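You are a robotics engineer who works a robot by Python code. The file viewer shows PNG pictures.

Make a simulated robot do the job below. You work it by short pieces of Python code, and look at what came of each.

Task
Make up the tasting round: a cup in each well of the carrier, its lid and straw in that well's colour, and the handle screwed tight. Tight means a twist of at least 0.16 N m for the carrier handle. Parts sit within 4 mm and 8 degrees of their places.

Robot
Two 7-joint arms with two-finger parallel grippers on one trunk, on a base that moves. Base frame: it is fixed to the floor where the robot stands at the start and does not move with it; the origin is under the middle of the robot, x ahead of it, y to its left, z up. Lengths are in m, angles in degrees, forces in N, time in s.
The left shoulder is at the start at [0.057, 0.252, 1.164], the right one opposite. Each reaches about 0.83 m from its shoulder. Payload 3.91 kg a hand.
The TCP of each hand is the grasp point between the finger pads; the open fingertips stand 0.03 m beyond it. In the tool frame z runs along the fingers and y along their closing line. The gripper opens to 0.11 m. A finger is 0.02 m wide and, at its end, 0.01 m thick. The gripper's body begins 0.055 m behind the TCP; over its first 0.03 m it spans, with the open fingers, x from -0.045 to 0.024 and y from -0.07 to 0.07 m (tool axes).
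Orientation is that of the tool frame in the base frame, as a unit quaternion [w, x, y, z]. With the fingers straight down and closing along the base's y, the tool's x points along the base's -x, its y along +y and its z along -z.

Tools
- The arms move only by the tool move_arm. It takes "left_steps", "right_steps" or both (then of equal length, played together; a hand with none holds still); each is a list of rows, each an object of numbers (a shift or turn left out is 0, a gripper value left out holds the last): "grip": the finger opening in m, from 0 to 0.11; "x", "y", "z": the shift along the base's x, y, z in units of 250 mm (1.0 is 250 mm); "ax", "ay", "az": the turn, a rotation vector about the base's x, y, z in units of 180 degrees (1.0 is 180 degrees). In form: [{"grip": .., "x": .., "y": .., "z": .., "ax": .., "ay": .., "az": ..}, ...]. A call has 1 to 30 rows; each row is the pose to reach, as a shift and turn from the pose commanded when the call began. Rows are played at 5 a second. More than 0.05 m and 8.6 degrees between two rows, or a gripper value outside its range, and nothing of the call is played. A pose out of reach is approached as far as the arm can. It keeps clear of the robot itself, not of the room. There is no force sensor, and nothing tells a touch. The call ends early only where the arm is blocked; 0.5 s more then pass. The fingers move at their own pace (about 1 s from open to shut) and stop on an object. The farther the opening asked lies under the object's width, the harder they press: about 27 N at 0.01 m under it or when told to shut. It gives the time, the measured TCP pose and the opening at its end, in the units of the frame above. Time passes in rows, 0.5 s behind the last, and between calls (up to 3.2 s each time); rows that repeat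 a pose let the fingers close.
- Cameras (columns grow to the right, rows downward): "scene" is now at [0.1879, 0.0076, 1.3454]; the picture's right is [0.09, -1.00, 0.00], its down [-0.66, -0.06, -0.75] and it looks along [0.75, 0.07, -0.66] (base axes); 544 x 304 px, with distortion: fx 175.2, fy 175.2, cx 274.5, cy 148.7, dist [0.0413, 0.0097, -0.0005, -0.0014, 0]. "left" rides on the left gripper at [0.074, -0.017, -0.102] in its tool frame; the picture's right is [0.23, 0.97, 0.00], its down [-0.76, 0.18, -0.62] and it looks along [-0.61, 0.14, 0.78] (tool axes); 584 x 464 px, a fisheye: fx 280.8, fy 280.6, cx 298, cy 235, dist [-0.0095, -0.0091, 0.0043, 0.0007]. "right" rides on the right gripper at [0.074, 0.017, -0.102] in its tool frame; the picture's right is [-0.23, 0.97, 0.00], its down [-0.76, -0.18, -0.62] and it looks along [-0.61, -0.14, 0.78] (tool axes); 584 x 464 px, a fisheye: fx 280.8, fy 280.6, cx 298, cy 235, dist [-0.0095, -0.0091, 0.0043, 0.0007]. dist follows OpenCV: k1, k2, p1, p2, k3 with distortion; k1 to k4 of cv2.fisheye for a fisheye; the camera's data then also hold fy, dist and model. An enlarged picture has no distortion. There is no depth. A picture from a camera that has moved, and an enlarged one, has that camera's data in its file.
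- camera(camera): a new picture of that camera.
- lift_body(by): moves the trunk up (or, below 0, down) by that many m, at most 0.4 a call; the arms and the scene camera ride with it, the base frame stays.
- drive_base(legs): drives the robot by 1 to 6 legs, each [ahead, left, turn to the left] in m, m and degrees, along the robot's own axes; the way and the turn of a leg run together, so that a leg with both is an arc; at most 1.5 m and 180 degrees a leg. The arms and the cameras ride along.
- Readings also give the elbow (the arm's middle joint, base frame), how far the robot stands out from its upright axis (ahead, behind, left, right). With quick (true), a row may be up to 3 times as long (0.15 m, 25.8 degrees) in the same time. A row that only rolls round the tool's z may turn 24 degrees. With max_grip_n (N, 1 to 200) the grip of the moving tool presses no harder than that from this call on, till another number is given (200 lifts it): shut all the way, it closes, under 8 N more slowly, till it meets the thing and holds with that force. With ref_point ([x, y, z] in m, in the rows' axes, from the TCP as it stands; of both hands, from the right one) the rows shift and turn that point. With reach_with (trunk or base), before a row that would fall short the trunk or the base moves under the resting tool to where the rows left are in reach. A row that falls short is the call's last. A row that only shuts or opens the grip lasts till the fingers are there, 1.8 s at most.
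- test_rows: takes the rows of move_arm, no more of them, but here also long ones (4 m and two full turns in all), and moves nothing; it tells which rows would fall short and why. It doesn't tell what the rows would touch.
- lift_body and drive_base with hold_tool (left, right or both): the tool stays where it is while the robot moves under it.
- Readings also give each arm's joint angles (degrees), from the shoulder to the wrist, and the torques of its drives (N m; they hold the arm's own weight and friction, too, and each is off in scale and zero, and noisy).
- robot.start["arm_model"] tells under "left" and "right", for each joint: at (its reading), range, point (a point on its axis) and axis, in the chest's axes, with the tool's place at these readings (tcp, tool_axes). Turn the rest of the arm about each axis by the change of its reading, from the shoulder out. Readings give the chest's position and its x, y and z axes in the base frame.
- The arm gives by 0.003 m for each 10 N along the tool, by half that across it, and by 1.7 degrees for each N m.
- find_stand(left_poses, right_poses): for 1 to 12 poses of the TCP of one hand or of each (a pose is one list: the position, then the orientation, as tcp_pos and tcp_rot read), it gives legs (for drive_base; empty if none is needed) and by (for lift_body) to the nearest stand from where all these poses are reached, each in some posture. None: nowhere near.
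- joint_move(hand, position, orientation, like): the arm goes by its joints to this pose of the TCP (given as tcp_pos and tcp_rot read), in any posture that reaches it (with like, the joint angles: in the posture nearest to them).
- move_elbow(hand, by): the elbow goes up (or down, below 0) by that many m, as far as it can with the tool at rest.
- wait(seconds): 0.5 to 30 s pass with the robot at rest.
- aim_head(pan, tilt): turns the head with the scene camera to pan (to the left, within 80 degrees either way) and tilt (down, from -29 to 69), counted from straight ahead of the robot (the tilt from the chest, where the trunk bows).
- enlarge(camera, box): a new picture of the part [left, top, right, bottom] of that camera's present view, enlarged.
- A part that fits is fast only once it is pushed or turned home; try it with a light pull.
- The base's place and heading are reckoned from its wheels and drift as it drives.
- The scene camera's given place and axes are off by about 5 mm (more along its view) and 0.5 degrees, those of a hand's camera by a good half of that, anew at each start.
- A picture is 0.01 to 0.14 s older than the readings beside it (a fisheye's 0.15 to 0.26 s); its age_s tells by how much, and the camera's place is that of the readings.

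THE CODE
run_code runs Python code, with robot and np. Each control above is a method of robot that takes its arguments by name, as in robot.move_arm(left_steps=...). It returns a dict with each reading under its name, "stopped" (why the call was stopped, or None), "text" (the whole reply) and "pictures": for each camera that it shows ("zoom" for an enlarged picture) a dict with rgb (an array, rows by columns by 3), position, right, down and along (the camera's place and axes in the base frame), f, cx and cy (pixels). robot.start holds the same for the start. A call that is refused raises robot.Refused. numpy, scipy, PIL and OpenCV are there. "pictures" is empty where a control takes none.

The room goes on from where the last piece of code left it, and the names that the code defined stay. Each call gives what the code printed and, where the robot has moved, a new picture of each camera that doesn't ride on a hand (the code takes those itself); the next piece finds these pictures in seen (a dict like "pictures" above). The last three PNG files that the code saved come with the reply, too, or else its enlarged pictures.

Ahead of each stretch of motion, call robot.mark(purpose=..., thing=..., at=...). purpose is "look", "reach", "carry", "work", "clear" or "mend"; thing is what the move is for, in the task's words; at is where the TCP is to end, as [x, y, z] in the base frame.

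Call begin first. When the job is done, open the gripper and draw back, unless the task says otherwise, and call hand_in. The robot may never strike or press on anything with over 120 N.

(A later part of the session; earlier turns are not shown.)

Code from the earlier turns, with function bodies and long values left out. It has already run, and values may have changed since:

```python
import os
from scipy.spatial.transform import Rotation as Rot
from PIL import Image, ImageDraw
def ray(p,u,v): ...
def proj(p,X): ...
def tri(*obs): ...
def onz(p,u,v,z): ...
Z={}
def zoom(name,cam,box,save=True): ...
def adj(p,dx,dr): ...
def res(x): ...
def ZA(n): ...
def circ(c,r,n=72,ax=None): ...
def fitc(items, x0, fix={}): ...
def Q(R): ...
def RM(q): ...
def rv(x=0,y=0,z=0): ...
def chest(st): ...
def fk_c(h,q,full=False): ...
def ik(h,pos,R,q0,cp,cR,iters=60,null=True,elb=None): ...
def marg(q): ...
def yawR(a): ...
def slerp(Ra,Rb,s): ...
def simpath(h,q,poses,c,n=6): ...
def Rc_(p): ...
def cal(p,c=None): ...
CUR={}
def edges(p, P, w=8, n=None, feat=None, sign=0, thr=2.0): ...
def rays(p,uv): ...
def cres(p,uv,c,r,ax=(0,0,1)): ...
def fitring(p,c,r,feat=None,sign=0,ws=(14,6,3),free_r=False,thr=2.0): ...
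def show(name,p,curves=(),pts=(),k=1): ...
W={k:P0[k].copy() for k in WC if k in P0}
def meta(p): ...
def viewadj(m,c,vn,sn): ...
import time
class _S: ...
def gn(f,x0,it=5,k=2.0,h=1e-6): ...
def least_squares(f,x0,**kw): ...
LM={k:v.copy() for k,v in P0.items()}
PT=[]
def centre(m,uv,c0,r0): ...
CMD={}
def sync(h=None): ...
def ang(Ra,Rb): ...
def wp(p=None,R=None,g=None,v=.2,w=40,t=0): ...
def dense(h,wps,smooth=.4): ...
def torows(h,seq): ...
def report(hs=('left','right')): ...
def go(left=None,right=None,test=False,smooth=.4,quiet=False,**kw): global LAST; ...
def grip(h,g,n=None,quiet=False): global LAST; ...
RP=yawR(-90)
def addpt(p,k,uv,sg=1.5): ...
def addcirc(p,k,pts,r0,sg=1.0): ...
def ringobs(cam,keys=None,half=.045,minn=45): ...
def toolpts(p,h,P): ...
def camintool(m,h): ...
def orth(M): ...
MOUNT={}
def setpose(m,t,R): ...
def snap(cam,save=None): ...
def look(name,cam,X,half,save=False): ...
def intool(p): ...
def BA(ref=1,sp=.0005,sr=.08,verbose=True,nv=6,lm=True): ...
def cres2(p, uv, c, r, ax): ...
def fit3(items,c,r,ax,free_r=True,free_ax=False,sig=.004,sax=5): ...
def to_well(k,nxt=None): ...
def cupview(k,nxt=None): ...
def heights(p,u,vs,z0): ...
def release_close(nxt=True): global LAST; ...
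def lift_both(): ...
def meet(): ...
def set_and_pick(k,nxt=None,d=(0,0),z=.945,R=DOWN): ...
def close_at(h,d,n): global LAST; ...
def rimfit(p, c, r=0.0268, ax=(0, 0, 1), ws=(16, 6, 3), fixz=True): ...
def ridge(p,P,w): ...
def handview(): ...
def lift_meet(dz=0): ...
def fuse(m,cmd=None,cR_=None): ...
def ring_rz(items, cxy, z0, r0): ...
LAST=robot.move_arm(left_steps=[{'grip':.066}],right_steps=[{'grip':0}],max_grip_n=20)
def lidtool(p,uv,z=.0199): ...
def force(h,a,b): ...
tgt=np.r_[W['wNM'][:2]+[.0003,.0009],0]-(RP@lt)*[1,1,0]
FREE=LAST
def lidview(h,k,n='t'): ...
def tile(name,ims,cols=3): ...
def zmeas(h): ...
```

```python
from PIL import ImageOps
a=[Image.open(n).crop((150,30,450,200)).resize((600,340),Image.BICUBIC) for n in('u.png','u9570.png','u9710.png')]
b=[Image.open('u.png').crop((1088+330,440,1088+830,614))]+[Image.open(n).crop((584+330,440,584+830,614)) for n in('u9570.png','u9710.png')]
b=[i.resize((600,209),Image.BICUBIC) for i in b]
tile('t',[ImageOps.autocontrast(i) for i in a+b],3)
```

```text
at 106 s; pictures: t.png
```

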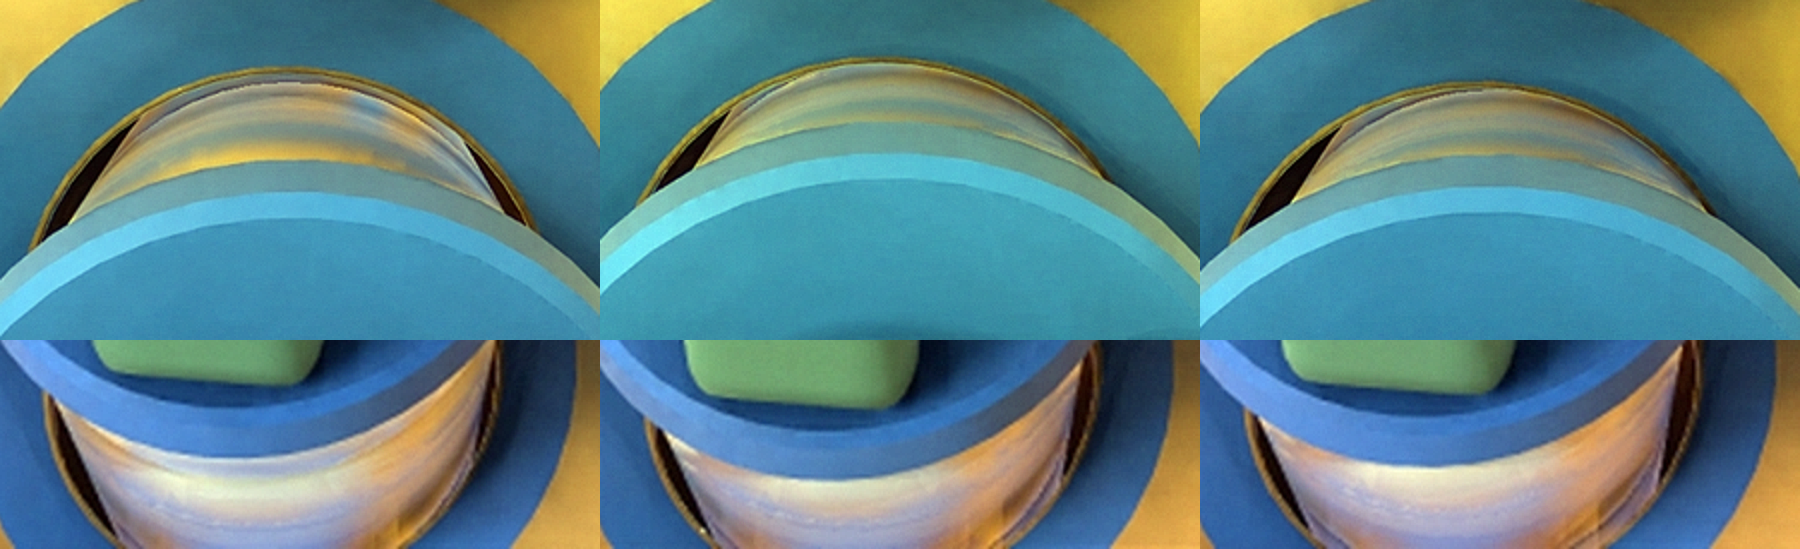

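```python
addpt(Z['lidL'],'red2',(1453-1168,325),2)
r2=onz(cal(Z['lidL']),1453-1168,325,.8793);print(r2)
robot.mark(purpose='clear',thing='blue lid',at=[.72,-.19,1.06])
go(right=[wp([tgt[0],tgt[1]-.0004,.967],v=.015)],left=[wp([r2[0],r2[1],.91],g=.044,v=.06),wp([r2[0],r2[1],.8992],v=.03)],quiet=True)
LAST=robot.move_arm(right_steps=[{'grip':.046}],left_steps=[{'grip':0}],max_grip_n=20);CMD['right'][2]=.046;CMD['left'][2]=0;report()
assert .027<LAST['left_width']<.032
w=W['wFL'];l=CMD['left'][0]
robot.mark(purpose='carry',thing='red lid',at=[float(w[0]),float(w[1]),.967])
go(right=[wp([tgt[0],tgt[1],.99],v=.06),wp([tgt[0]+.01,tgt[1]-.02,1.025],v=.15),wp([.72,-.19,1.06],v=.2)],
   left=[wp(l+[0,0,.03],v=.06),wp([l[0]+.03,l[1]-.08,1.01],v=.15),wp([w[0]-.015,w[1]+.02,1.01],v=.15),wp([w[0],w[1],1.0],v=.08)])
for c_ in('scene','left','right'):snap(c_)
def hover(h,k):
    c0=np.r_[W[k][:2],.935];p=look('al',h,c0+[0,0,.01],.05);c,uv=rimfit(p,c0,ws=(14,6,3));print('rim',((c-c0)*1000).round(1),len(uv))
    ps=look('as','scene',c0,.05);t,R=CUR[h]['tool'];q=look('ah',h,t+R@[0,0,.0199],.02)
    tile('t',[show(None,p,[],[uv]),show(None,q,[(t+R@[0,0,.0199])[None]]),show(None,ps)]);return c
rim=hover('left','wFL')
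show('a',look('a','scene',np.r_[W['wNM'][:2],.93],.04))
```

```text
[0.5314 0.3601 0.8793]
t 109.3 stopped None
left [0.5314 0.3591 0.8995] err mm [-0.  -1.   0.3] deg [-0.11 -0.23  0.  ] w 0.0303 
   q [132.4, 76.4, -124.7, 127.3, 82.8, -73.9, 50.8] tq [10.97, -2.59, 6.16, 0.71, 0.13, -0.04, 0.19] el [0.3213, 0.57, 1.1776]
right [0.5788 0.0705 0.9677] err mm [0.2 0.7 0.7] deg [ 0.16  0.   -0.08] w 0.0449 
   q [108.6, 2.3, -84.7, 93.1, -95.4, 95.1, 0.2] tq [11.17, -0.05, 8.45, 1.06, 0.01, -0.04, -0.03] el [0.5478, -0.2383, 1.1279]
15 rows
t 112.7 stopped None
left [0.6708 0.1537 0.9997] err mm [-0.3 -0.5 -0.3] deg [-0.11 -0.23  0.  ] w 0.0299 
   q [129.7, 33.2, -107.1, 98.3, 101.9, -80.1, 62.3] tq [19.46, -0.2, 7.15, -1.08, 0.04, -0.01, 0.22] el [0.5026, 0.4115, 1.2333]
right [ 0.7204 -0.1902  1.0586] err mm [ 0.4 -0.2 -1.4] deg [ 0.16  0.   -0.08] w 0.0457 
   q [117.5, 32.7, -80.8, 84.0, -88.0, 101.2, -38.3] tq [14.04, -0.05, 9.98, 0.76, 0.02, -0.04, 0.03] el [0.5085, -0.4071, 1.1846]
rim [-0.4 -1.1  0. ] 35
at 113 s; pictures: scene, t.png, a.png
```

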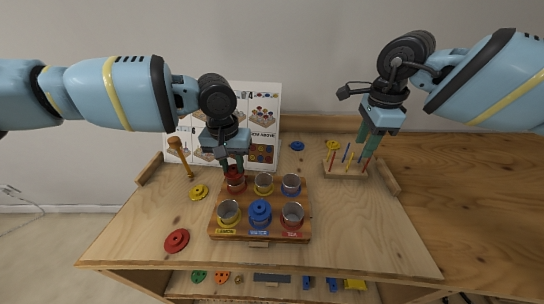

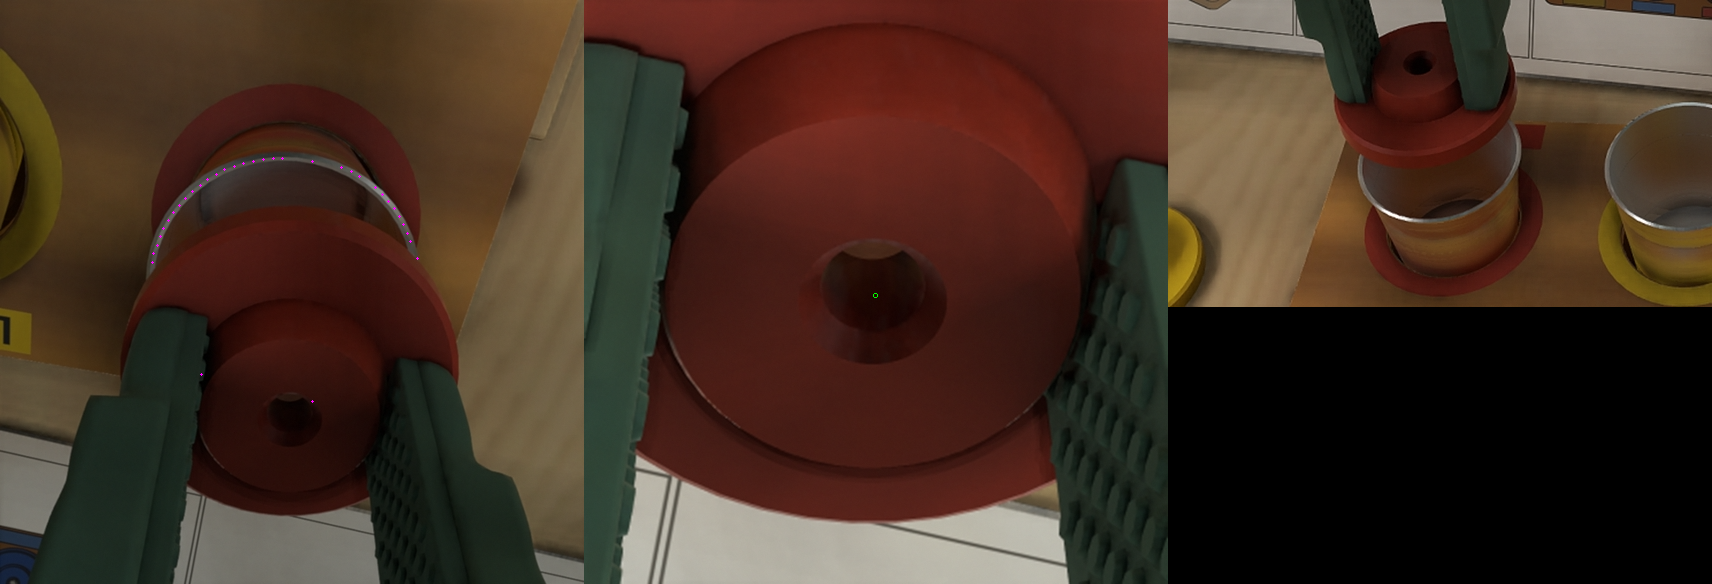

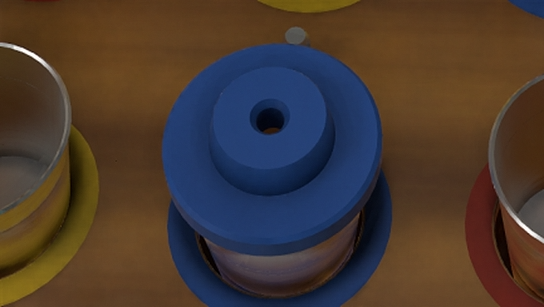

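```python
def toolzoom(h,X,half):
    snap(h);t,R=CUR[h]['tool'];return look('tz',h,t+R@np.array(X),half)
def press(h,k,rim,uv,thing,zp=.958):
    global FREE,TG
    lt=lidtool(Z['ah'],uv);t,R=CUR[h]['tool'];d=(rim-(t+R@lt))*[1,1,0];print('lid in tool',(lt*1000).round(1),'shift',(d*1000).round(1))
    TG=CMD[h][0]+d;FREE=LAST;robot.mark(purpose='work',thing=thing,at=[float(TG[0]),float(TG[1]),.967])
    ims=[];sc=[]
    go(**{h:[wp([TG[0],TG[1],.985],v=.06),wp([TG[0],TG[1],.973],v=.04),wp([TG[0],TG[1],zp],v=.018)]},quiet=True)
    for z in(None,.9715):
        if z:go(**{h:[wp([TG[0],TG[1],z],v=.025)]},smooth=.2,quiet=True)
        print(z,zmeas(h),force(h,FREE,LAST).round(1),LAST[h+'_width'])
        p=toolzoom(h,[.018,0,.045],.03);ims.append(Image.fromarray(np.clip(p['rgb'][60:400]*1.6,0,255).astype('uint8')))
        snap('scene');sc.append(show(None,look('as','scene',np.r_[W[k][:2],.925],.035)))
    tile('t',ims+sc,2)
press('left','wFL',rim,(875-584,301),'red lid')
```

```text
lid in tool [-0.5  0.1 19.9] shift [-0.8 -1.  -0. ]
None (0.9682, np.float64(0.9697), np.float64(0.9669)) [-2.3  3.6 21.3] 0.03
0.9715 (0.9707, np.float64(0.9721), np.float64(0.9711)) [ 0.2  0.3 -0.4] 0.0301
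at 116 s; pictures: scene, t.png
```

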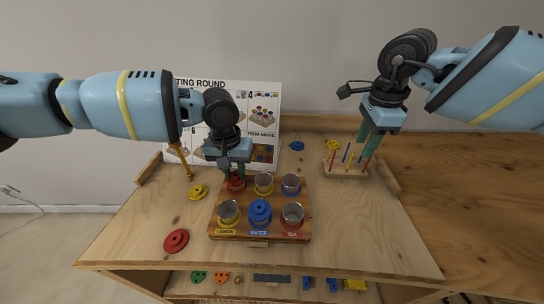

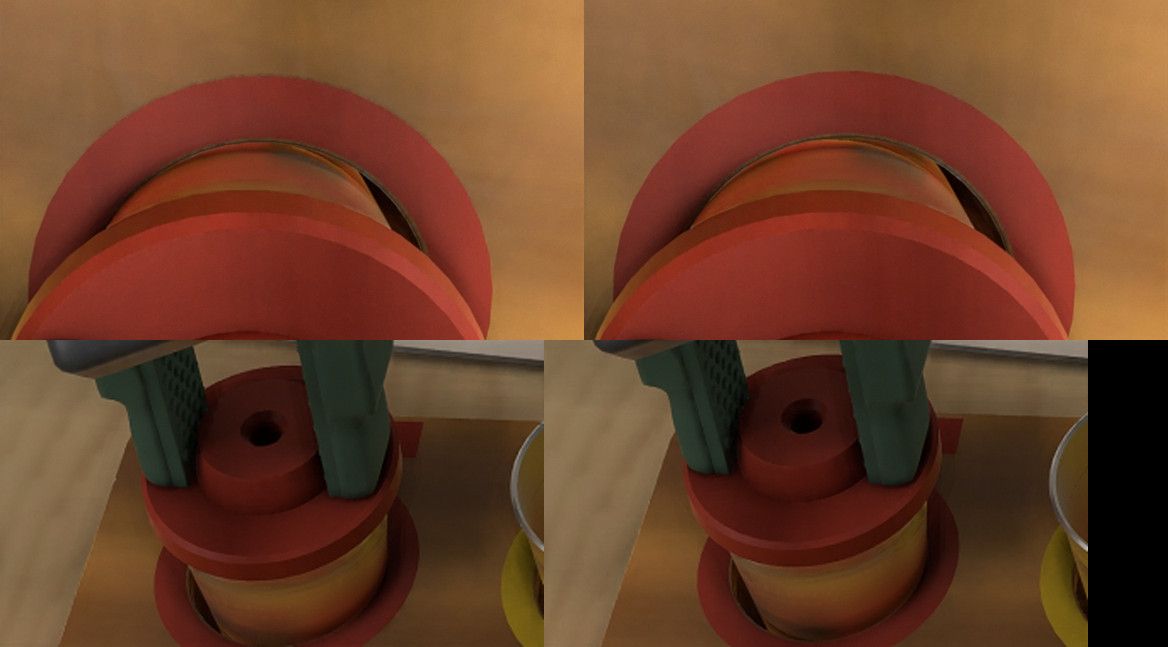

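```python
def letgo(h,thing,g=.046):
    robot.mark(purpose='clear',thing=thing,at=[float(TG[0]),float(TG[1]),1.0])
    go(**{h:[wp([TG[0],TG[1],.9672],v=.02)]},smooth=.2,quiet=True);grip(h,g,quiet=True)
def fetch(h,b,thing,via=None,R=None):
    c=CMD[h][0];robot.mark(purpose='reach',thing=thing,at=[float(b[0]),float(b[1]),.8992])
    u=(b-c)*[1,1,0];u/=np.linalg.norm(u)
    go(**{h:[wp([c[0],c[1],.985],v=.08),wp(np.r_[(c+.02*u)[:2],1.01],v=.15)]+(via or [])+[wp(np.r_[(b-.02*u)[:2],1.0],R,v=.2),wp([b[0],b[1],.96],v=.15),wp([b[0],b[1],.915],v=.1),wp([b[0],b[1],.8992],v=.035)]})
    grip(h,0,20,quiet=True);print('width',LAST[h+'_width']);assert .027<LAST[h+'_width']<.032
def bring(h,k,thing,R=None,lift=None):
    c=CMD[h][0];w=W[k];robot.mark(purpose='carry',thing=thing,at=[float(w[0]),float(w[1]),.967])
    u=(w-c)*[1,1,0];u/=np.linalg.norm(u)
    go(**{h:[wp(c+[0,0,.025],v=.06)]+(lift or [wp(np.r_[(c+.02*u)[:2],1.015],v=.16)])+[wp(np.r_[(w-.02*u)[:2],1.015],R,v=.18),wp([w[0],w[1],1.0],v=.08)]})
    for c_ in('scene',h):snap(c_)
    return hover(h,k)
letgo('left','red lid')
fetch('left',LM['red1']+[-.0004,-.0007,0],'red lid')
rim=bring('left','wNR','red lid')
```

```text
15 rows
t 120.4 stopped None
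left [0.5194 0.2732 0.8992] err mm [-0.5 -1.2 -0. ] deg [ 0.   -0.11  0.  ] w 0.0463 
   q [127.5, 63.3, -120.8, 133.1, 81.1, -72.2, 69.8] tq [12.13, -1.99, 5.95, 0.35, 0.1, -0.01, 0.21] el [0.3909, 0.535, 1.19]
width 0.0299
16 rows
t 125.3 stopped None
left [ 0.5807 -0.014   0.9981] err mm [ 0.3 -1.4 -1.9] deg [ 0.   -0.11  0.  ] w 0.0299 
   q [130.4, 11.0, -103.6, 101.9, 103.9, -76.9, 87.6] tq [18.61, 2.42, 6.99, -1.36, 0.0, 0.03, 0.17] el [0.5389, 0.2865, 1.2519]
rim [ 1.1 -1.8  0. ] 37
at 125 s; pictures: scene, t.png
```

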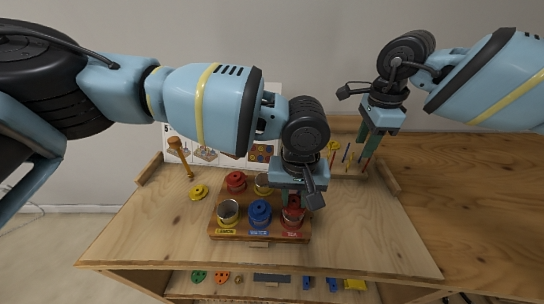

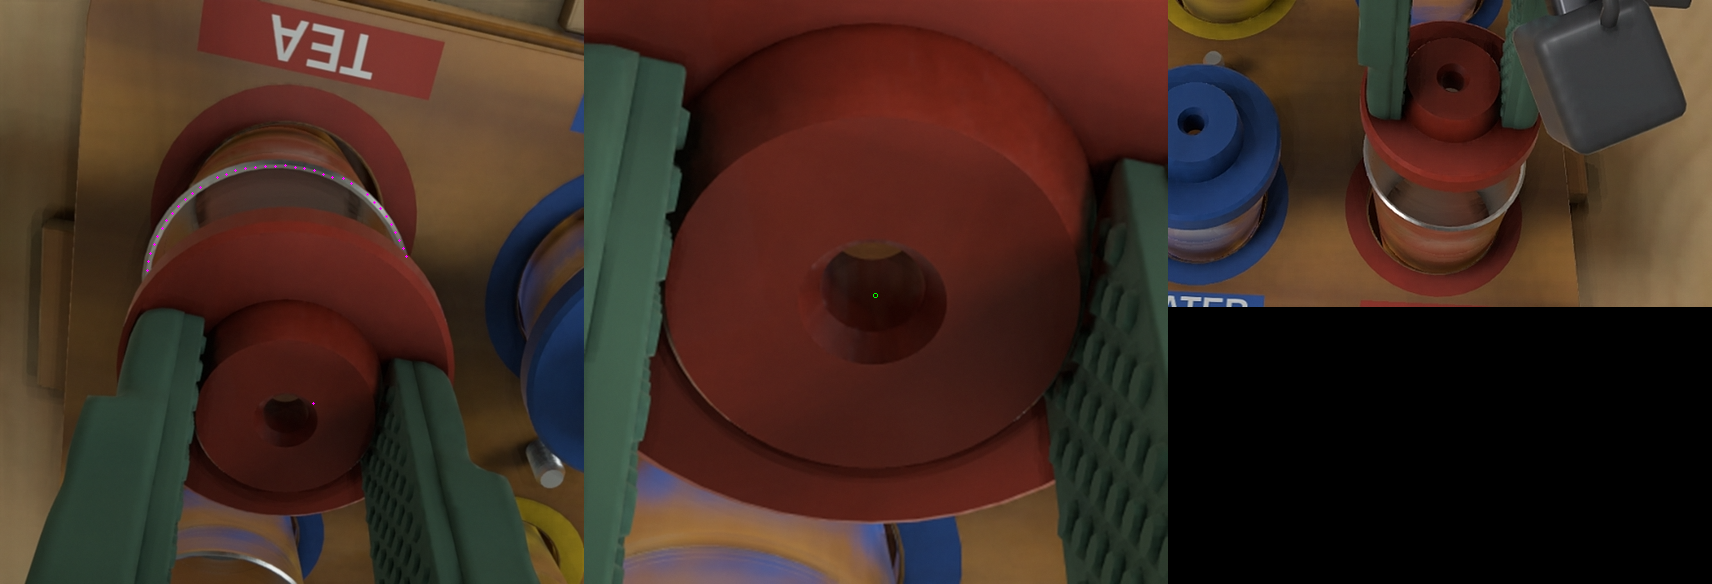

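```python
press('left','wNR',rim+[0,.0003,0],(873-584,301),'red lid')
```

```text
lid in tool [-0.5 -0.1 19.9] shift [ 0.5 -0.9 -0. ]
None (0.9676, np.float64(0.9685), np.float64(0.9673)) [-0.8  3.5 24.8] 0.0299
0.9715 (0.9714, np.float64(0.9728), np.float64(0.9715)) [ 0.2  1.3 -1.4] 0.0299
at 128 s; pictures: scene, t.png
```

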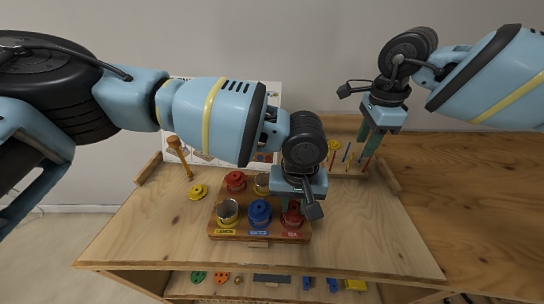

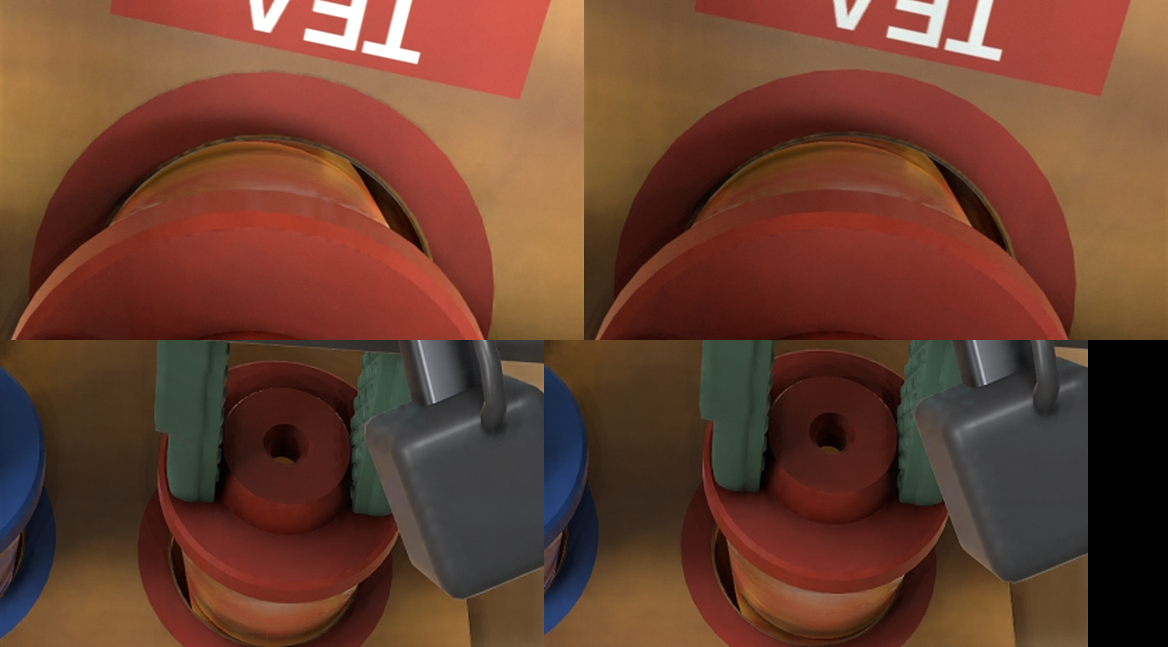

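```python
for c_ in('scene','left','right'):snap(c_)
HP=np.array([.727,.335,.95]);a=[]
for c_ in('scene','left'):
    try:a.append(show(None,look('H'+c_,c_,HP,.11)))
    except Exception as e:print(c_,e)
tile('t',a+[show(None,Z['h_right'])])
tile('t0',[show(None,CUR['left']),show(None,CUR['right'])])
```

```text
at 128 s; pictures: t.png, t0.png
```

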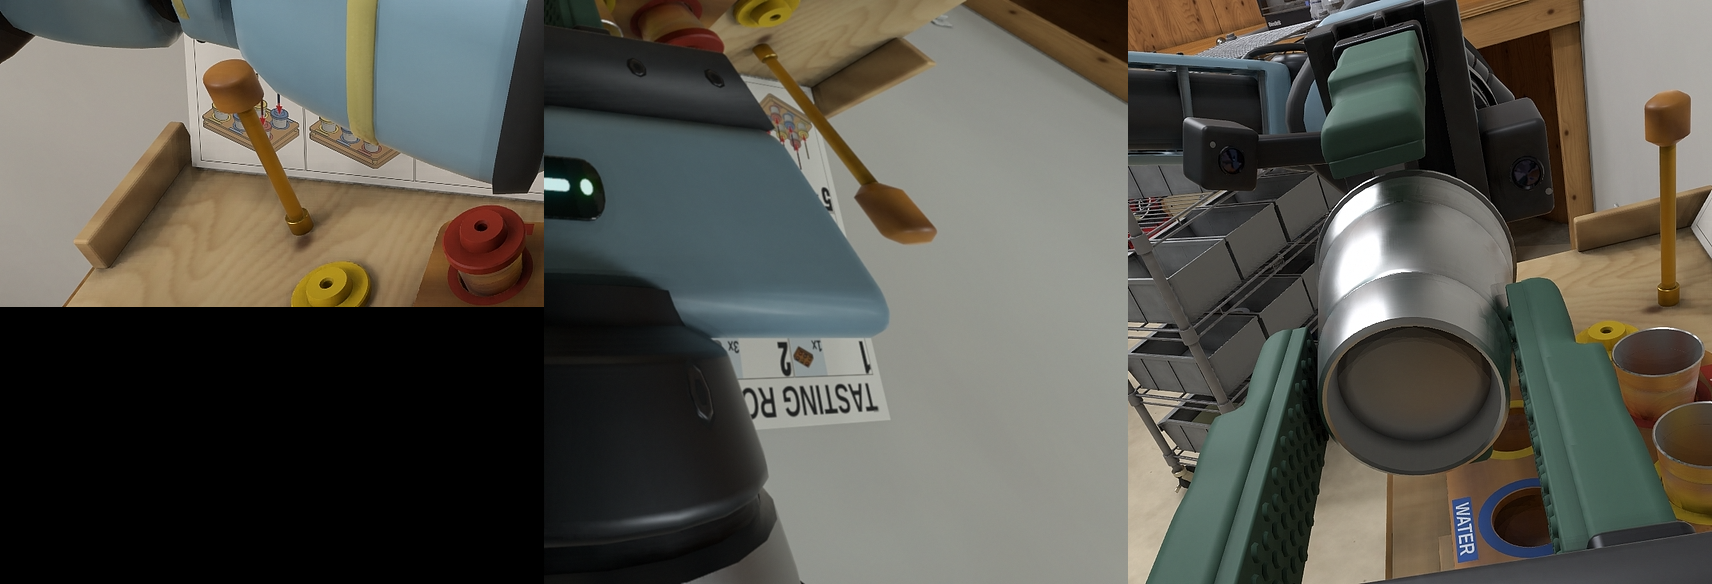

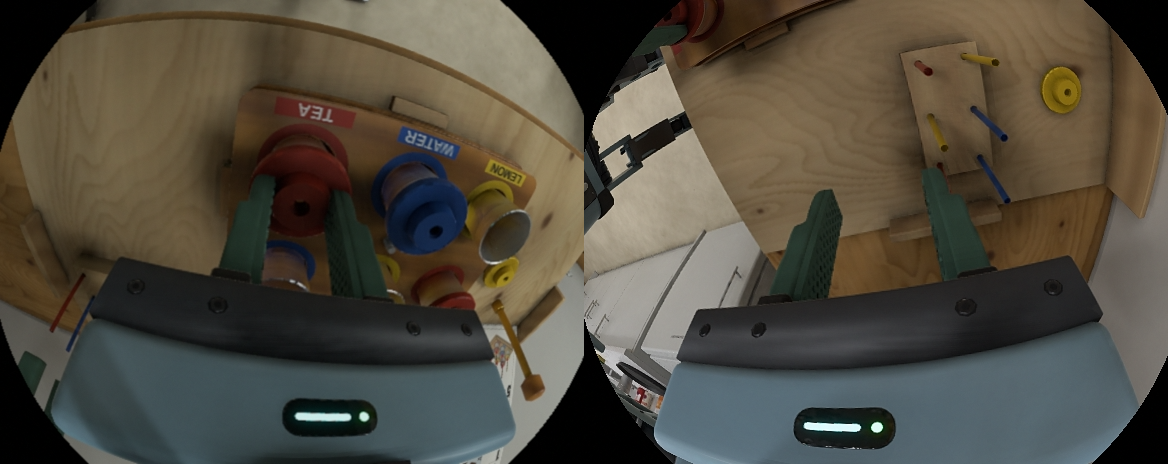

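```python
def vaxis(obs):
    A=[];b=[]
    for p,u,v in obs:
        o,d=ray(cal(p),u,v);n=np.array([-d[1],d[0]]);n/=np.linalg.norm(n);A.append(n);b.append(n@o[:2])
    x=np.linalg.lstsq(np.array(A),np.array(b),rcond=None)[0];return x,((np.array(A)@x-b)*1000).round(1)
def zon(p,u,v,xy):
    o,d=ray(cal(p),u,v);t=(xy-o[:2])@d[:2]/(d[:2]@d[:2]);return (o+t*d)[2]
hs,hl,hr=Z['Hscene'],Z['Hleft'],Z['h_right']
xy,e=vaxis([(hs,295,212),(hs,255,125),(hl,770-544,58),(hl,860-544,175),(hr,1668-1128,290),(hr,1668-1128,150)]);print(xy,e)
print('z top',zon(hr,540,92,xy),zon(hs,227,72,xy),'knob bottom',zon(hr,540,139,xy),'socket top',zon(hr,540,287,xy),'bottom',zon(hr,540,302,xy))
q=cal(hr);dist=(np.r_[xy,1.02]-q['position'])@q['along'];print('knob w',45/q['f']*dist,'rod',15/q['f']*dist)
look('Hk','scene',np.r_[xy,1.02],.03,True);look('Hs','scene',np.r_[xy,.875],.02,True)
```

```text
[0.7274 0.3334] [-0.3  1.  -2.   0.7  0.   0.7]
z top 1.032255493935971 1.0277639591612957 knob bottom 0.9994894330577239 socket top 0.8758748550277269 bottom 0.8612400186300171
knob w 0.0330296751140777 rod 0.011009891704692567
at 128 s; pictures: Hk.png, Hs.png
```

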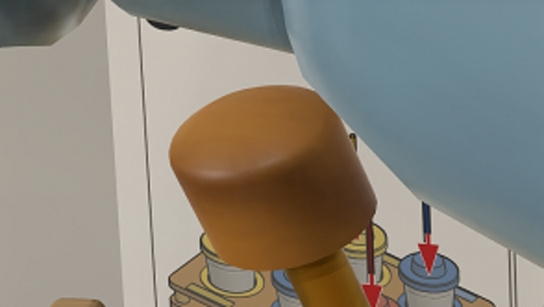

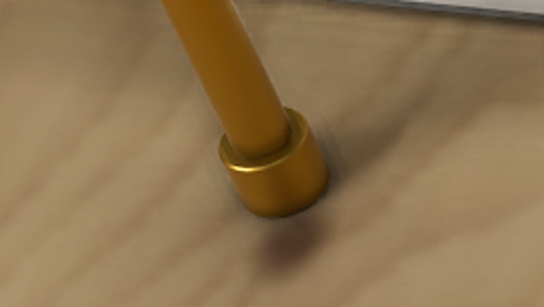

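```python
HXY=xy.copy()
q=cal(hr);o,d=ray(q,425,165);tL=hr['tcp']['left'][0];print('housing x',(o+d*(tL[1]+.06-o[1])/d[1])-tL)
TG=TG+[0,.001,0]
letgo('left','red lid')
Y40=yawR(39)
fetch('left',LM['yel1']+[-.0004,-.0007,0],'yellow lid',R=Y40)
snap('scene');show('a',look('a','scene',[.70,.31,.97],.11))
```

```text
housing x [0.0455 0.06   0.0009]
17 rows
t 134.0 stopped None
left [0.6621 0.2796 0.8996] err mm [-0.8 -1.   0.4] deg [ 0.04 -0.11 -0.1 ] w 0.0459 
   q [126.2, 48.9, -118.5, 101.8, 93.9, -69.3, 89.5] tq [17.62, -0.2, 7.11, -0.32, 0.02, -0.04, 0.25] el [0.4585, 0.4829, 1.1938]
width 0.0298
at 135 s; pictures: scene, a.png
```

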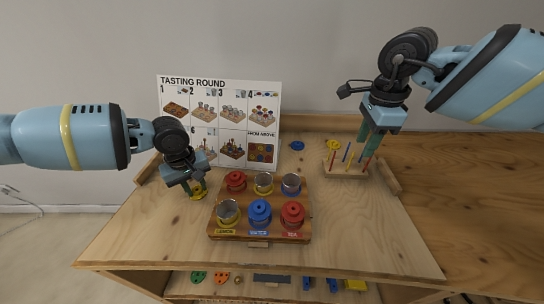

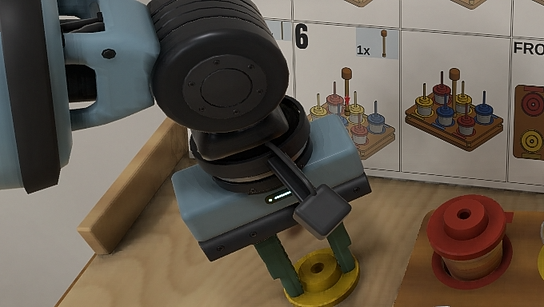

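```python
rim=bring('left','wNL','yellow lid')
```

```text
12 rows
t 137.9 stopped None
left [0.5749 0.1498 0.9999] err mm [-0.4 -1.4 -0.1] deg [-0.07 -0.15 -0.1 ] w 0.0298 
   q [135.4, 38.3, -110.9, 120.1, 101.3, -75.7, 116.4] tq [16.43, -0.73, 6.52, -1.2, 0.04, 0.02, 0.2] el [0.479, 0.4356, 1.2577]
rim [0.9 0.4 0. ] 29
at 138 s; pictures: scene, t.png
```

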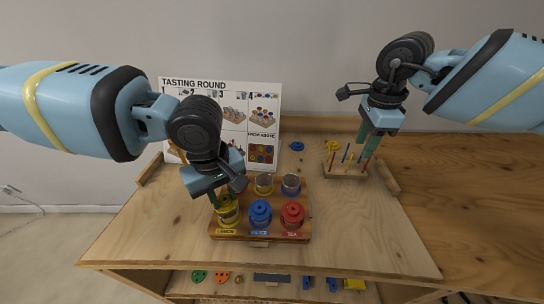

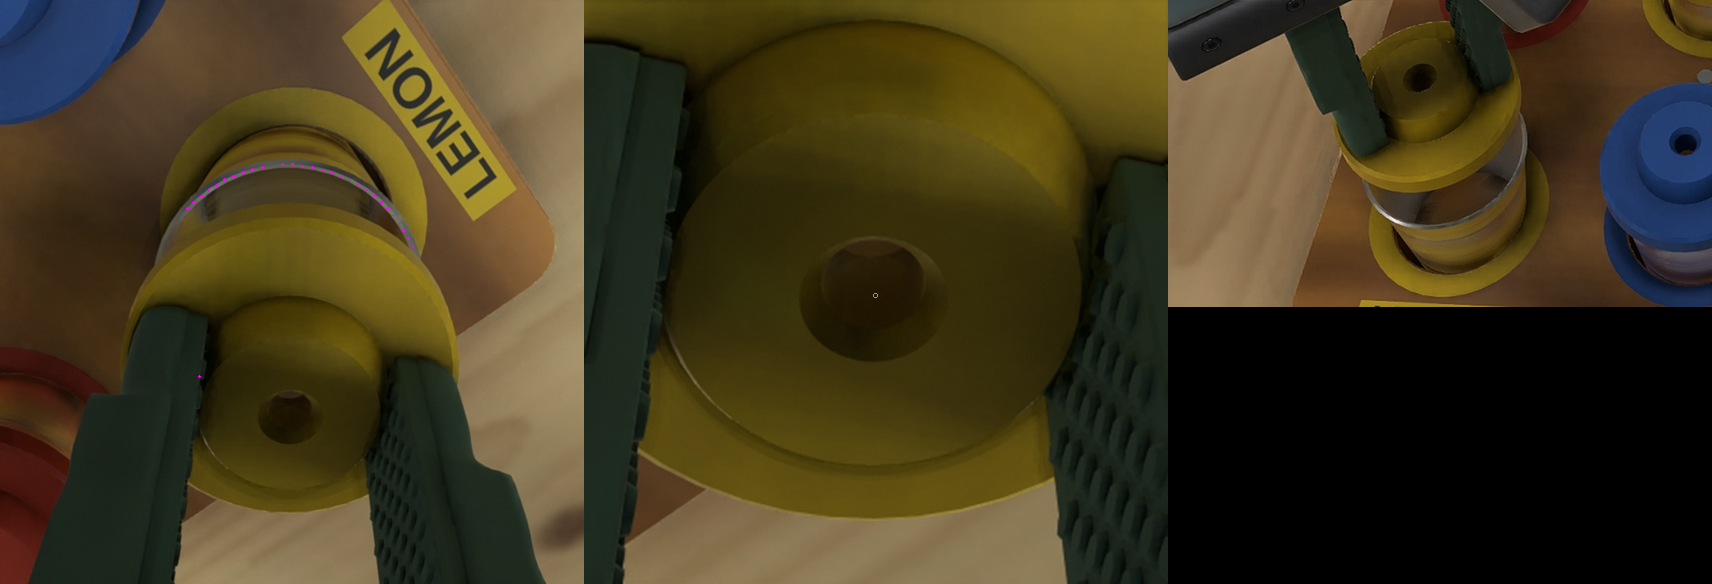

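```python
press('left','wNL',rim,(874-584,298),'yellow lid')
```

```text
lid in tool [-0.3 -0.1 19.9] shift [ 1.   0.6 -0. ]
None (0.9682, np.float64(0.9677), np.float64(0.9669)) [-3.9  1.5 21.4] 0.0298
0.9715 (0.9724, np.float64(0.9724), np.float64(0.9714)) [ 0.9 -0.6 -1.5] 0.0298
at 141 s; pictures: scene, t.png
```

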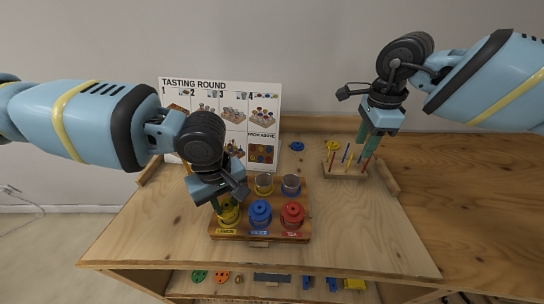

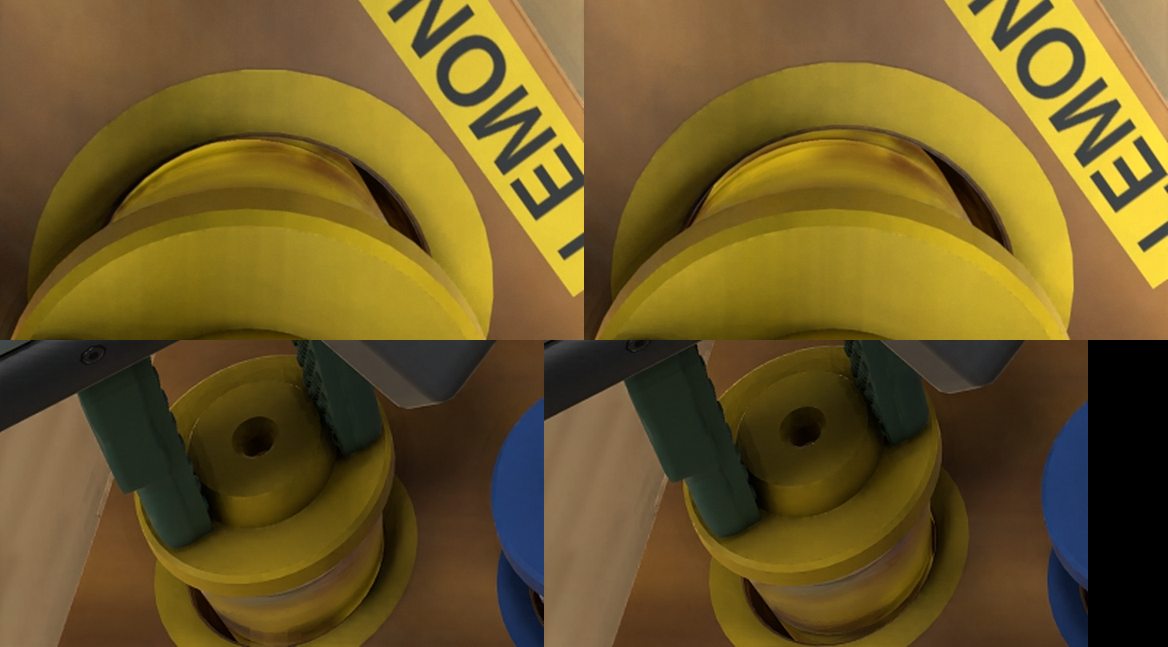

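```python
letgo('left','yellow lid')
robot.mark(purpose='clear',thing='yellow lid',at=[.56,.42,1.11])
go(left=[wp([TG[0],TG[1],.985],v=.08),wp([TG[0],TG[1]+.02,1.03],v=.15),wp([.56,.42,1.11],g=.055)])
for c_ in('scene','left','right'):snap(c_)
tile('t0',[show(None,CUR['left']),show(None,CUR['right'])])
p=zoom('legR','right',[0,40,160,220]);print(LAST['stands out'])
```

```text
12 rows
t 145.2 stopped None
left [0.56   0.4188 1.1091] err mm [-0.  -1.2 -0.9] deg [ 0.03  0.25 -0.1 ] w 0.054 
   q [156.0, 77.0, -112.0, 112.8, 105.6, -104.0, 75.0] tq [10.37, -7.48, 6.58, -1.07, -0.01, -0.01, 0.26] el [0.3033, 0.5703, 1.2196]
[0.617, 0.281, 0.64, 0.48]
at 145 s; pictures: scene, t0.png, legR.png
```

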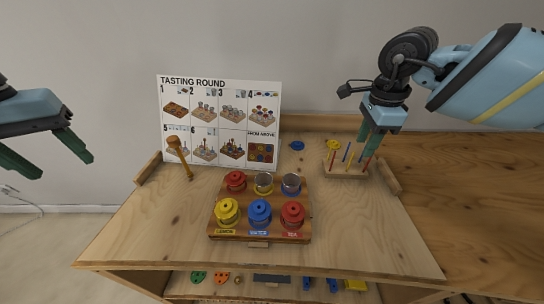

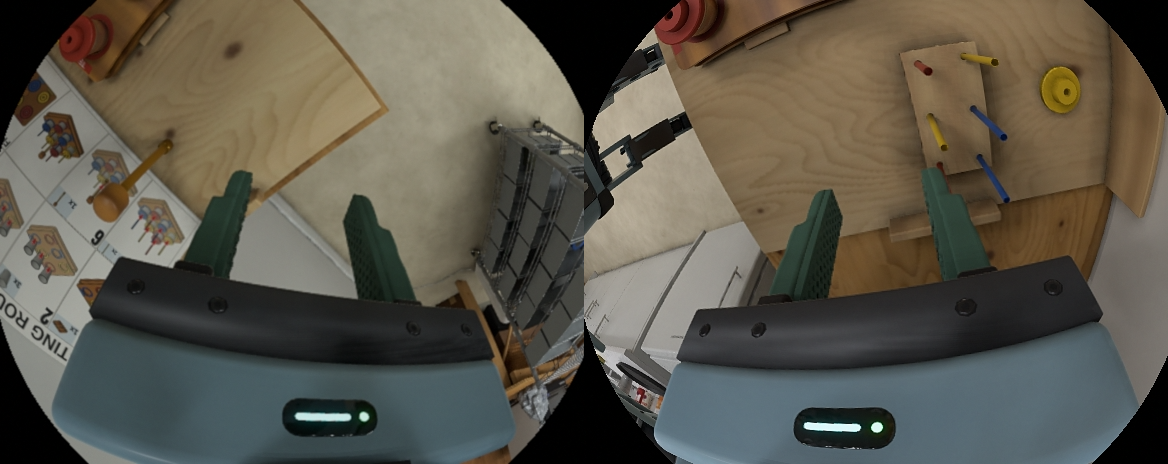

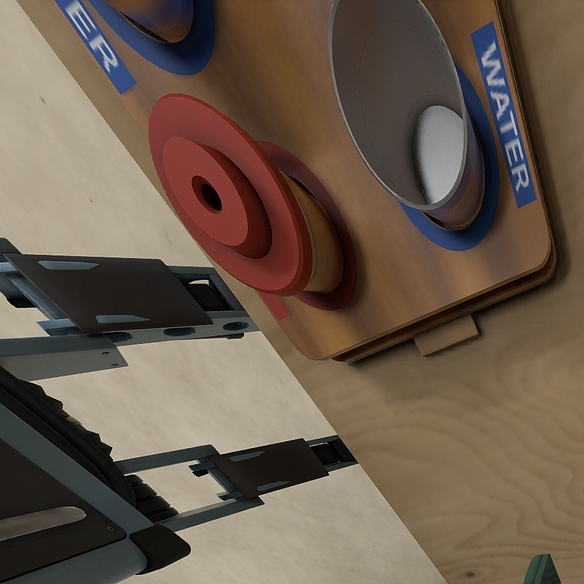

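```python
p=Z['legR'];p.update({k:CUR['right'][k] for k in('cam','position','right','down','along')})
for uv in((30,280),(190,292),(245,305)):
    o,d=ray(cal(p),*uv);print([o+d*(y-o[1])/d[1] for y in(.11,.13)])
m5=[o[0] for o in PT if o[0]['view']==5][0];f5=dict(CUR['right']);f5.update({k:m5[k] for k in('position','right','down','along')})
print(tri((cal(f5),123,122),(cal(p),315,462)))
c_now,R_now=chest(LAST);cR=R_now
for dx in(.10,.11,.12):
    c=c_now+[dx,0,0];out=[]
    for nm,pos,a in(('yel2',[.9325,-.1837,.899],-90),('yel2',[.9325,-.1837,.94],-90),('blu2',[.917,-.036,.899],-90),('blu2',[.917,-.036,.97],-90),('wFL',[.671,.154,1.09],-60),('wNL',[.575,.151,1.09],-60),('wNR',[.58,-.013,1.09],-60),('wNR',[.58,-.013,1.0],-60)):
        q,e,el=ik('right',pos,yawR(a),LAST['right_joint angles'],c,cR,40);out.append((nm,round(e*1000),marg(q),round(q[3])))
    print(dx,out)
for h in('left',):
    p=look('Hk2','left',np.r_[HXY,1.0],.05,True)
look('rack','right',[.79,-.195,.93],.08,True);
```

```text
[array([0.1423, 0.11  , 0.6987]), array([0.0897, 0.13  , 0.6581])]
[array([0.1898, 0.11  , 0.5762]), array([0.1414, 0.13  , 0.5248])]
[array([0.1845, 0.11  , 0.4934]), array([0.1356, 0.13  , 0.4347])]
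(array([ 0.2023, -0.1106,  0.6025]), [4.5, 4.5])
0.1 [('yel2', 0, (32, 6), 39), ('yel2', 0, (29, 6), 41), ('blu2', 0, (11, 2), 17), ('blu2', 0, (15, 2), 25), ('wFL', 0, (10, 2), 72), ('wNL', 0, (11, 2), 90), ('wNR', 0, (25, 4), 119), ('wNR', 0, (21, 4), 123)]
0.11 [('yel2', 0, (33, 6), 46), ('yel2', 0, (30, 6), 48), ('blu2', 0, (18, 2), 31), ('blu2', 0, (19, 2), 35), ('wFL', 0, (10, 2), 74), ('wNL', 0, (11, 2), 92), ('wNR', 0, (23, 4), 121), ('wNR', 0, (19, 4), 125)]
0.12 [('yel2', 0, (33, 6), 51), ('yel2', 0, (30, 6), 53), ('blu2', 0, (21, 2), 39), ('blu2', 0, (22, 2), 42), ('wFL', 0, (10, 2), 76), ('wNL', 0, (10, 2), 93), ('wNR', 0, (22, 4), 122), ('wNR', 0, (18, 4), 126)]
at 145 s; pictures: Hk2.png, rack.png
```

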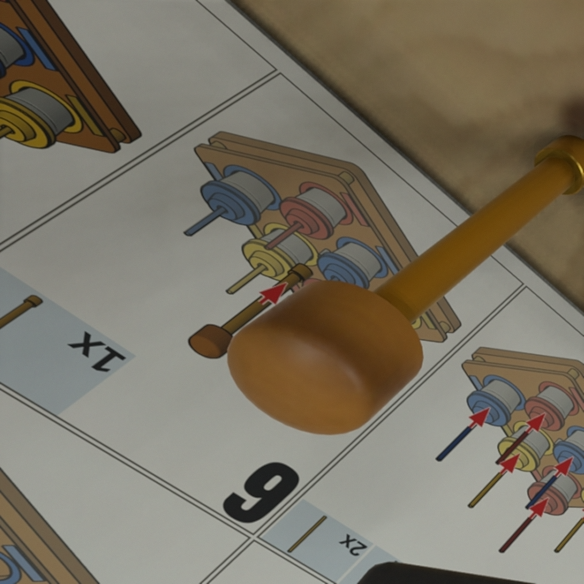

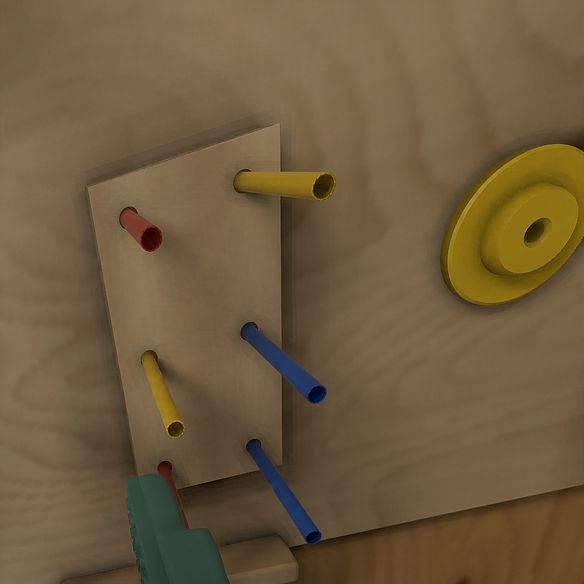

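```python
S1=CUR['scene'];shS1=look('shS1','scene',[.85,.04,1.0],.16);bbS1=look('bbS1','scene',[1.0,-.1,.9],.1)
robot.mark(purpose='reach',thing='yellow lid',at=[.9325,-.1837,.899])
LAST=robot.drive_base(legs=[[0.11,0,0]]);print(LAST['text']);STAND=2
old={h:list(CMD[h]) for h in CMD};sync()
for h in CMD:CMD[h][2]=old[h][2];print(h,CMD[h][0]-old[h][0],np.degrees(Rot.from_matrix(CMD[h][1]@old[h][1].T).as_rotvec()))
for c_ in('scene','left','right'):snap(c_)
tile('t0',[show(None,CUR['left']),show(None,CUR['right'])])
shS2=look('shS2','scene',[.85,.04,1.0],.16);bbS2=look('bbS2','scene',[1.0,-.1,.9],.1)
tile('t',[show(None,x) for x in(shS1,shS2,bbS1,bbS2)],2)
```

```text
clock: 148.3
left_tcp_pos: [0.5993, 0.4172, 1.1108]
left_tcp_rot: [-0.001, -0.332, 0.943, 0.003]
left_width: 0.054
left_joint angles: [156.0, 77.0, -112.0, 112.9, 105.6, -104.0, 75.2]
left_joint torques: [10.81, -7.93, 7.02, -1.46, 0.13, -0.05, 0.17]
left_elbow: [0.3397, 0.5679, 1.2195]
right_tcp_pos: [0.7591, -0.1902, 1.0599]
right_tcp_rot: [-0.001, 0.708, 0.706, 0.0]
right_width: 0.0457
right_joint angles: [118.7, 32.7, -81.1, 84.2, -87.4, 101.5, -38.1]
right_joint torques: [14.02, 0.55, 10.06, 0.49, 0.03, -0.02, -0.02]
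right_elbow: [0.5489, -0.41, 1.1891]
trunk travel left (down, up): [-0.422, 0.092]
robot x, y, heading: [0.1986, 0.0019, -0.2]
stands out: [0.617, 0.281, 0.64, 0.48]
chest position: [0.2378, 0.0002, 1.1685]
chest axes: [[0.9104, -0.0054, -0.4137], [0.0059, 1.0, 0.0], [0.4137, -0.0024, 0.9104]]
head pan, tilt: [5.0, 41.1]
stopped in leg 1: the robot was blocked (the scanner: something stands in the base's way); the commanded pose is now the measured one
left [ 0.0393 -0.0028  0.0008] [ 0.2859  0.2228 -0.2089]
right [ 0.0391 -0.0002 -0.0001] [ 0.081   0.081  -0.1621]
at 148 s; pictures: scene, t0.png, t.png
```

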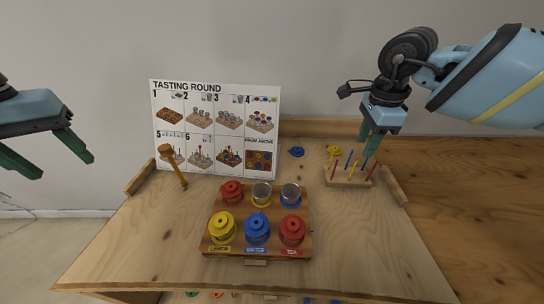

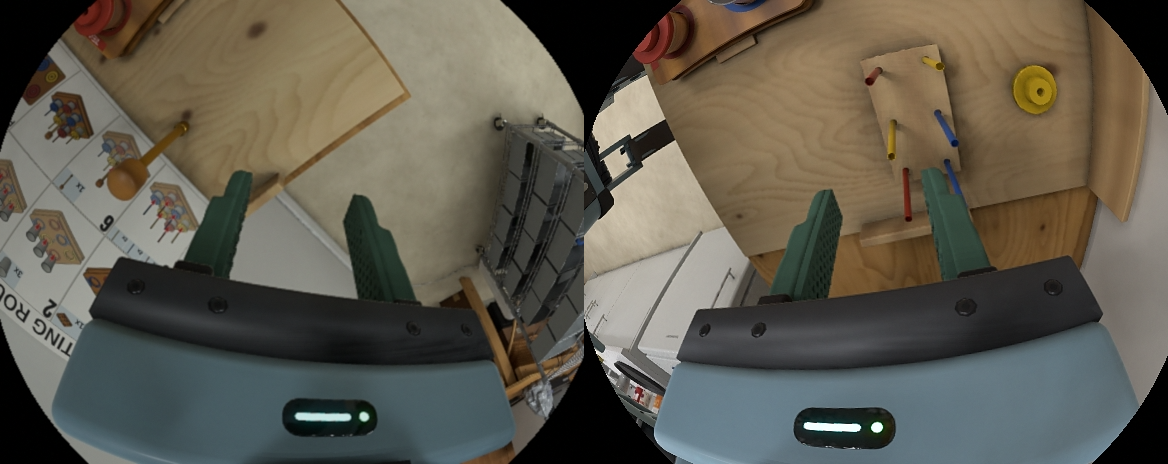

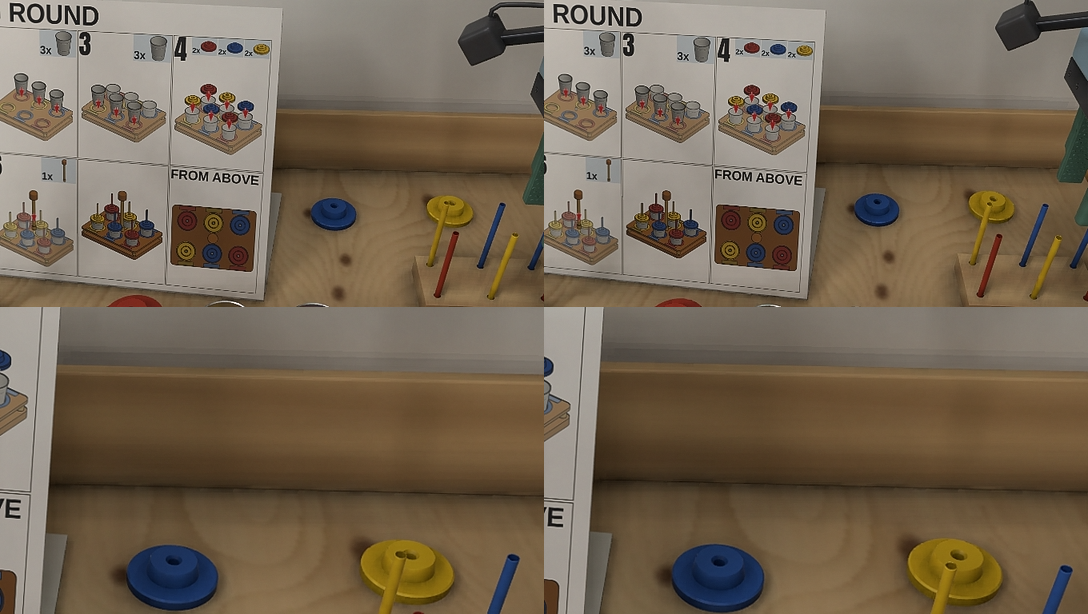

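```python
sh3=dict(Z['sh3'],cam='scene')
print('sheet top right',tri((cal(sh3),472,39),(cal(shS1),283,9),(cal(shS2),826-544,9)))
print('sheet bottom right',onz(cal(shS2),807-544,297,.864),'foot',onz(cal(shS2),826-544,188,.866))
b=onz(cal(bbS2),400,492-307,.864);print('backboard foot',b,'top',zon(bbS2,400,378-307,b[:2]))
print('blu2',onz(cal(bbS2),720-544,562-307,.8793),'yel2',onz(cal(bbS2),958-544,555-307,.8793))
c_now,R_now=chest(LAST);base=np.array([.1986,.0019,0])
for hd in(12,15,18,22):
    Rz=rv(0,0,hd);c=base+Rz@(c_now-base)-[.005,0,0];cR=Rz@R_now;out=[]
    for nm,pos,a in(('yel2',[.9325,-.1837,.899],-90),('blu2',[.917,-.036,.899],-90),('blu2',[.917,-.036,1.0],-90),('wFL',[.671,.154,1.09],-60),('wNL',[.575,.151,1.09],-60),('wNR',[.58,-.013,1.09],-60),('wNR',[.58,-.013,1.0],-60)):
        q,e,el=ik('right',pos,yawR(a),LAST['right_joint angles'],c,cR,40);out.append((nm,round(e*1000),marg(q),round(q[3]),round(q[6])))
    for nm,pos,a in(('hand',[.727,.333,1.035],40),('hand',[.727,.333,1.16],40),('stud',[.626,.071,1.16],40),('stud',[.626,.071,1.07],40)):
        q,e,el=ik('left',pos,yawR(a),LAST['left_joint angles'],c,cR,40);out.append((nm,round(e*1000),marg(q),round(q[3]),round(q[6])))
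    print(hd,out)
print(robot.find_stand(right_poses=[[.9325,-.1837,.899]+Q(RP),[.917,-.036,.899]+Q(RP),[.58,-.013,1.05]+Q(RP),[.671,.154,1.05]+Q(RP)],left_poses=[[.727,.333,1.035]+Q(Y40),[.626,.071,1.1]+Q(Y40)])['text'])
```

```text
sheet top right (array([0.9264, 0.0351, 1.1224]), [1.0, 1.0, 0.7])
sheet bottom right [0.769  0.0427 0.864 ] foot [0.9552 0.0316 0.866 ]
backboard foot [ 1.0174 -0.1924  0.864 ] top 0.9510492421348781
blu2 [ 0.9155 -0.0363  0.8793] yel2 [ 0.9329 -0.1837  0.8793]
12 [('yel2', 0, (23, 4), 25, -72), ('blu2', 10, (17, 4), 19, -62), ('blu2', 6, (15, 4), 17, -63), ('wFL', 0, (24, 2), 73, -37), ('wNL', 0, (25, 2), 92, -20), ('wNR', 0, (25, 4), 119, -20), ('wNR', 0, (21, 4), 123, -17), ('hand', 0, (23, 6), 78, 72), ('hand', 0, (13, 6), 67, 68), ('stud', 0, (19, 6), 88, 108), ('stud', 0, (26, 6), 95, 112)]
15 [('yel2', 0, (32, 6), 38, -66), ('blu2', 0, (23, 4), 25, -59), ('blu2', 0, (24, 6), 29, -57), ('wFL', 0, (25, 6), 77, -34), ('wNL', 0, (27, 6), 95, -17), ('wNR', 0, (22, 4), 122, -18), ('wNR', 0, (18, 4), 126, -15), ('hand', 0, (23, 6), 73, 70), ('hand', 0, (13, 6), 63, 65), ('stud', 0, (19, 6), 84, 106), ('stud', 0, (26, 6), 92, 110)]
18 [('yel2', 0, (33, 6), 46, -62), ('blu2', 0, (32, 6), 38, -53), ('blu2', 0, (25, 6), 41, -52), ('wFL', 0, (25, 6), 81, -32), ('wNL', 0, (27, 6), 98, -15), ('wNR', 0, (19, 4), 125, -16), ('wNR', 0, (15, 4), 129, -13), ('hand', 0, (23, 6), 68, 68), ('hand', 0, (13, 6), 57, 62), ('stud', 0, (19, 6), 81, 103), ('stud', 0, (26, 6), 88, 107)]
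22 [('yel2', 0, (33, 6), 54, -59), ('blu2', 0, (33, 6), 49, -47), ('blu2', 0, (25, 6), 51, -47), ('wFL', 0, (25, 6), 86, -28), ('wNL', 0, (27, 6), 102, -11), ('wNR', 0, (16, 4), 128, -13), ('wNR', 0, (11, 4), 133, -10), ('hand', 0, (23, 6), 61, 64), ('hand', 0, (13, 6), 49, 58), ('stud', 0, (18, 6), 76, 100), ('stud', 0, (21, 2), 84, 104)]
legs: None
by: None
at 148 s; pictures: scene
```

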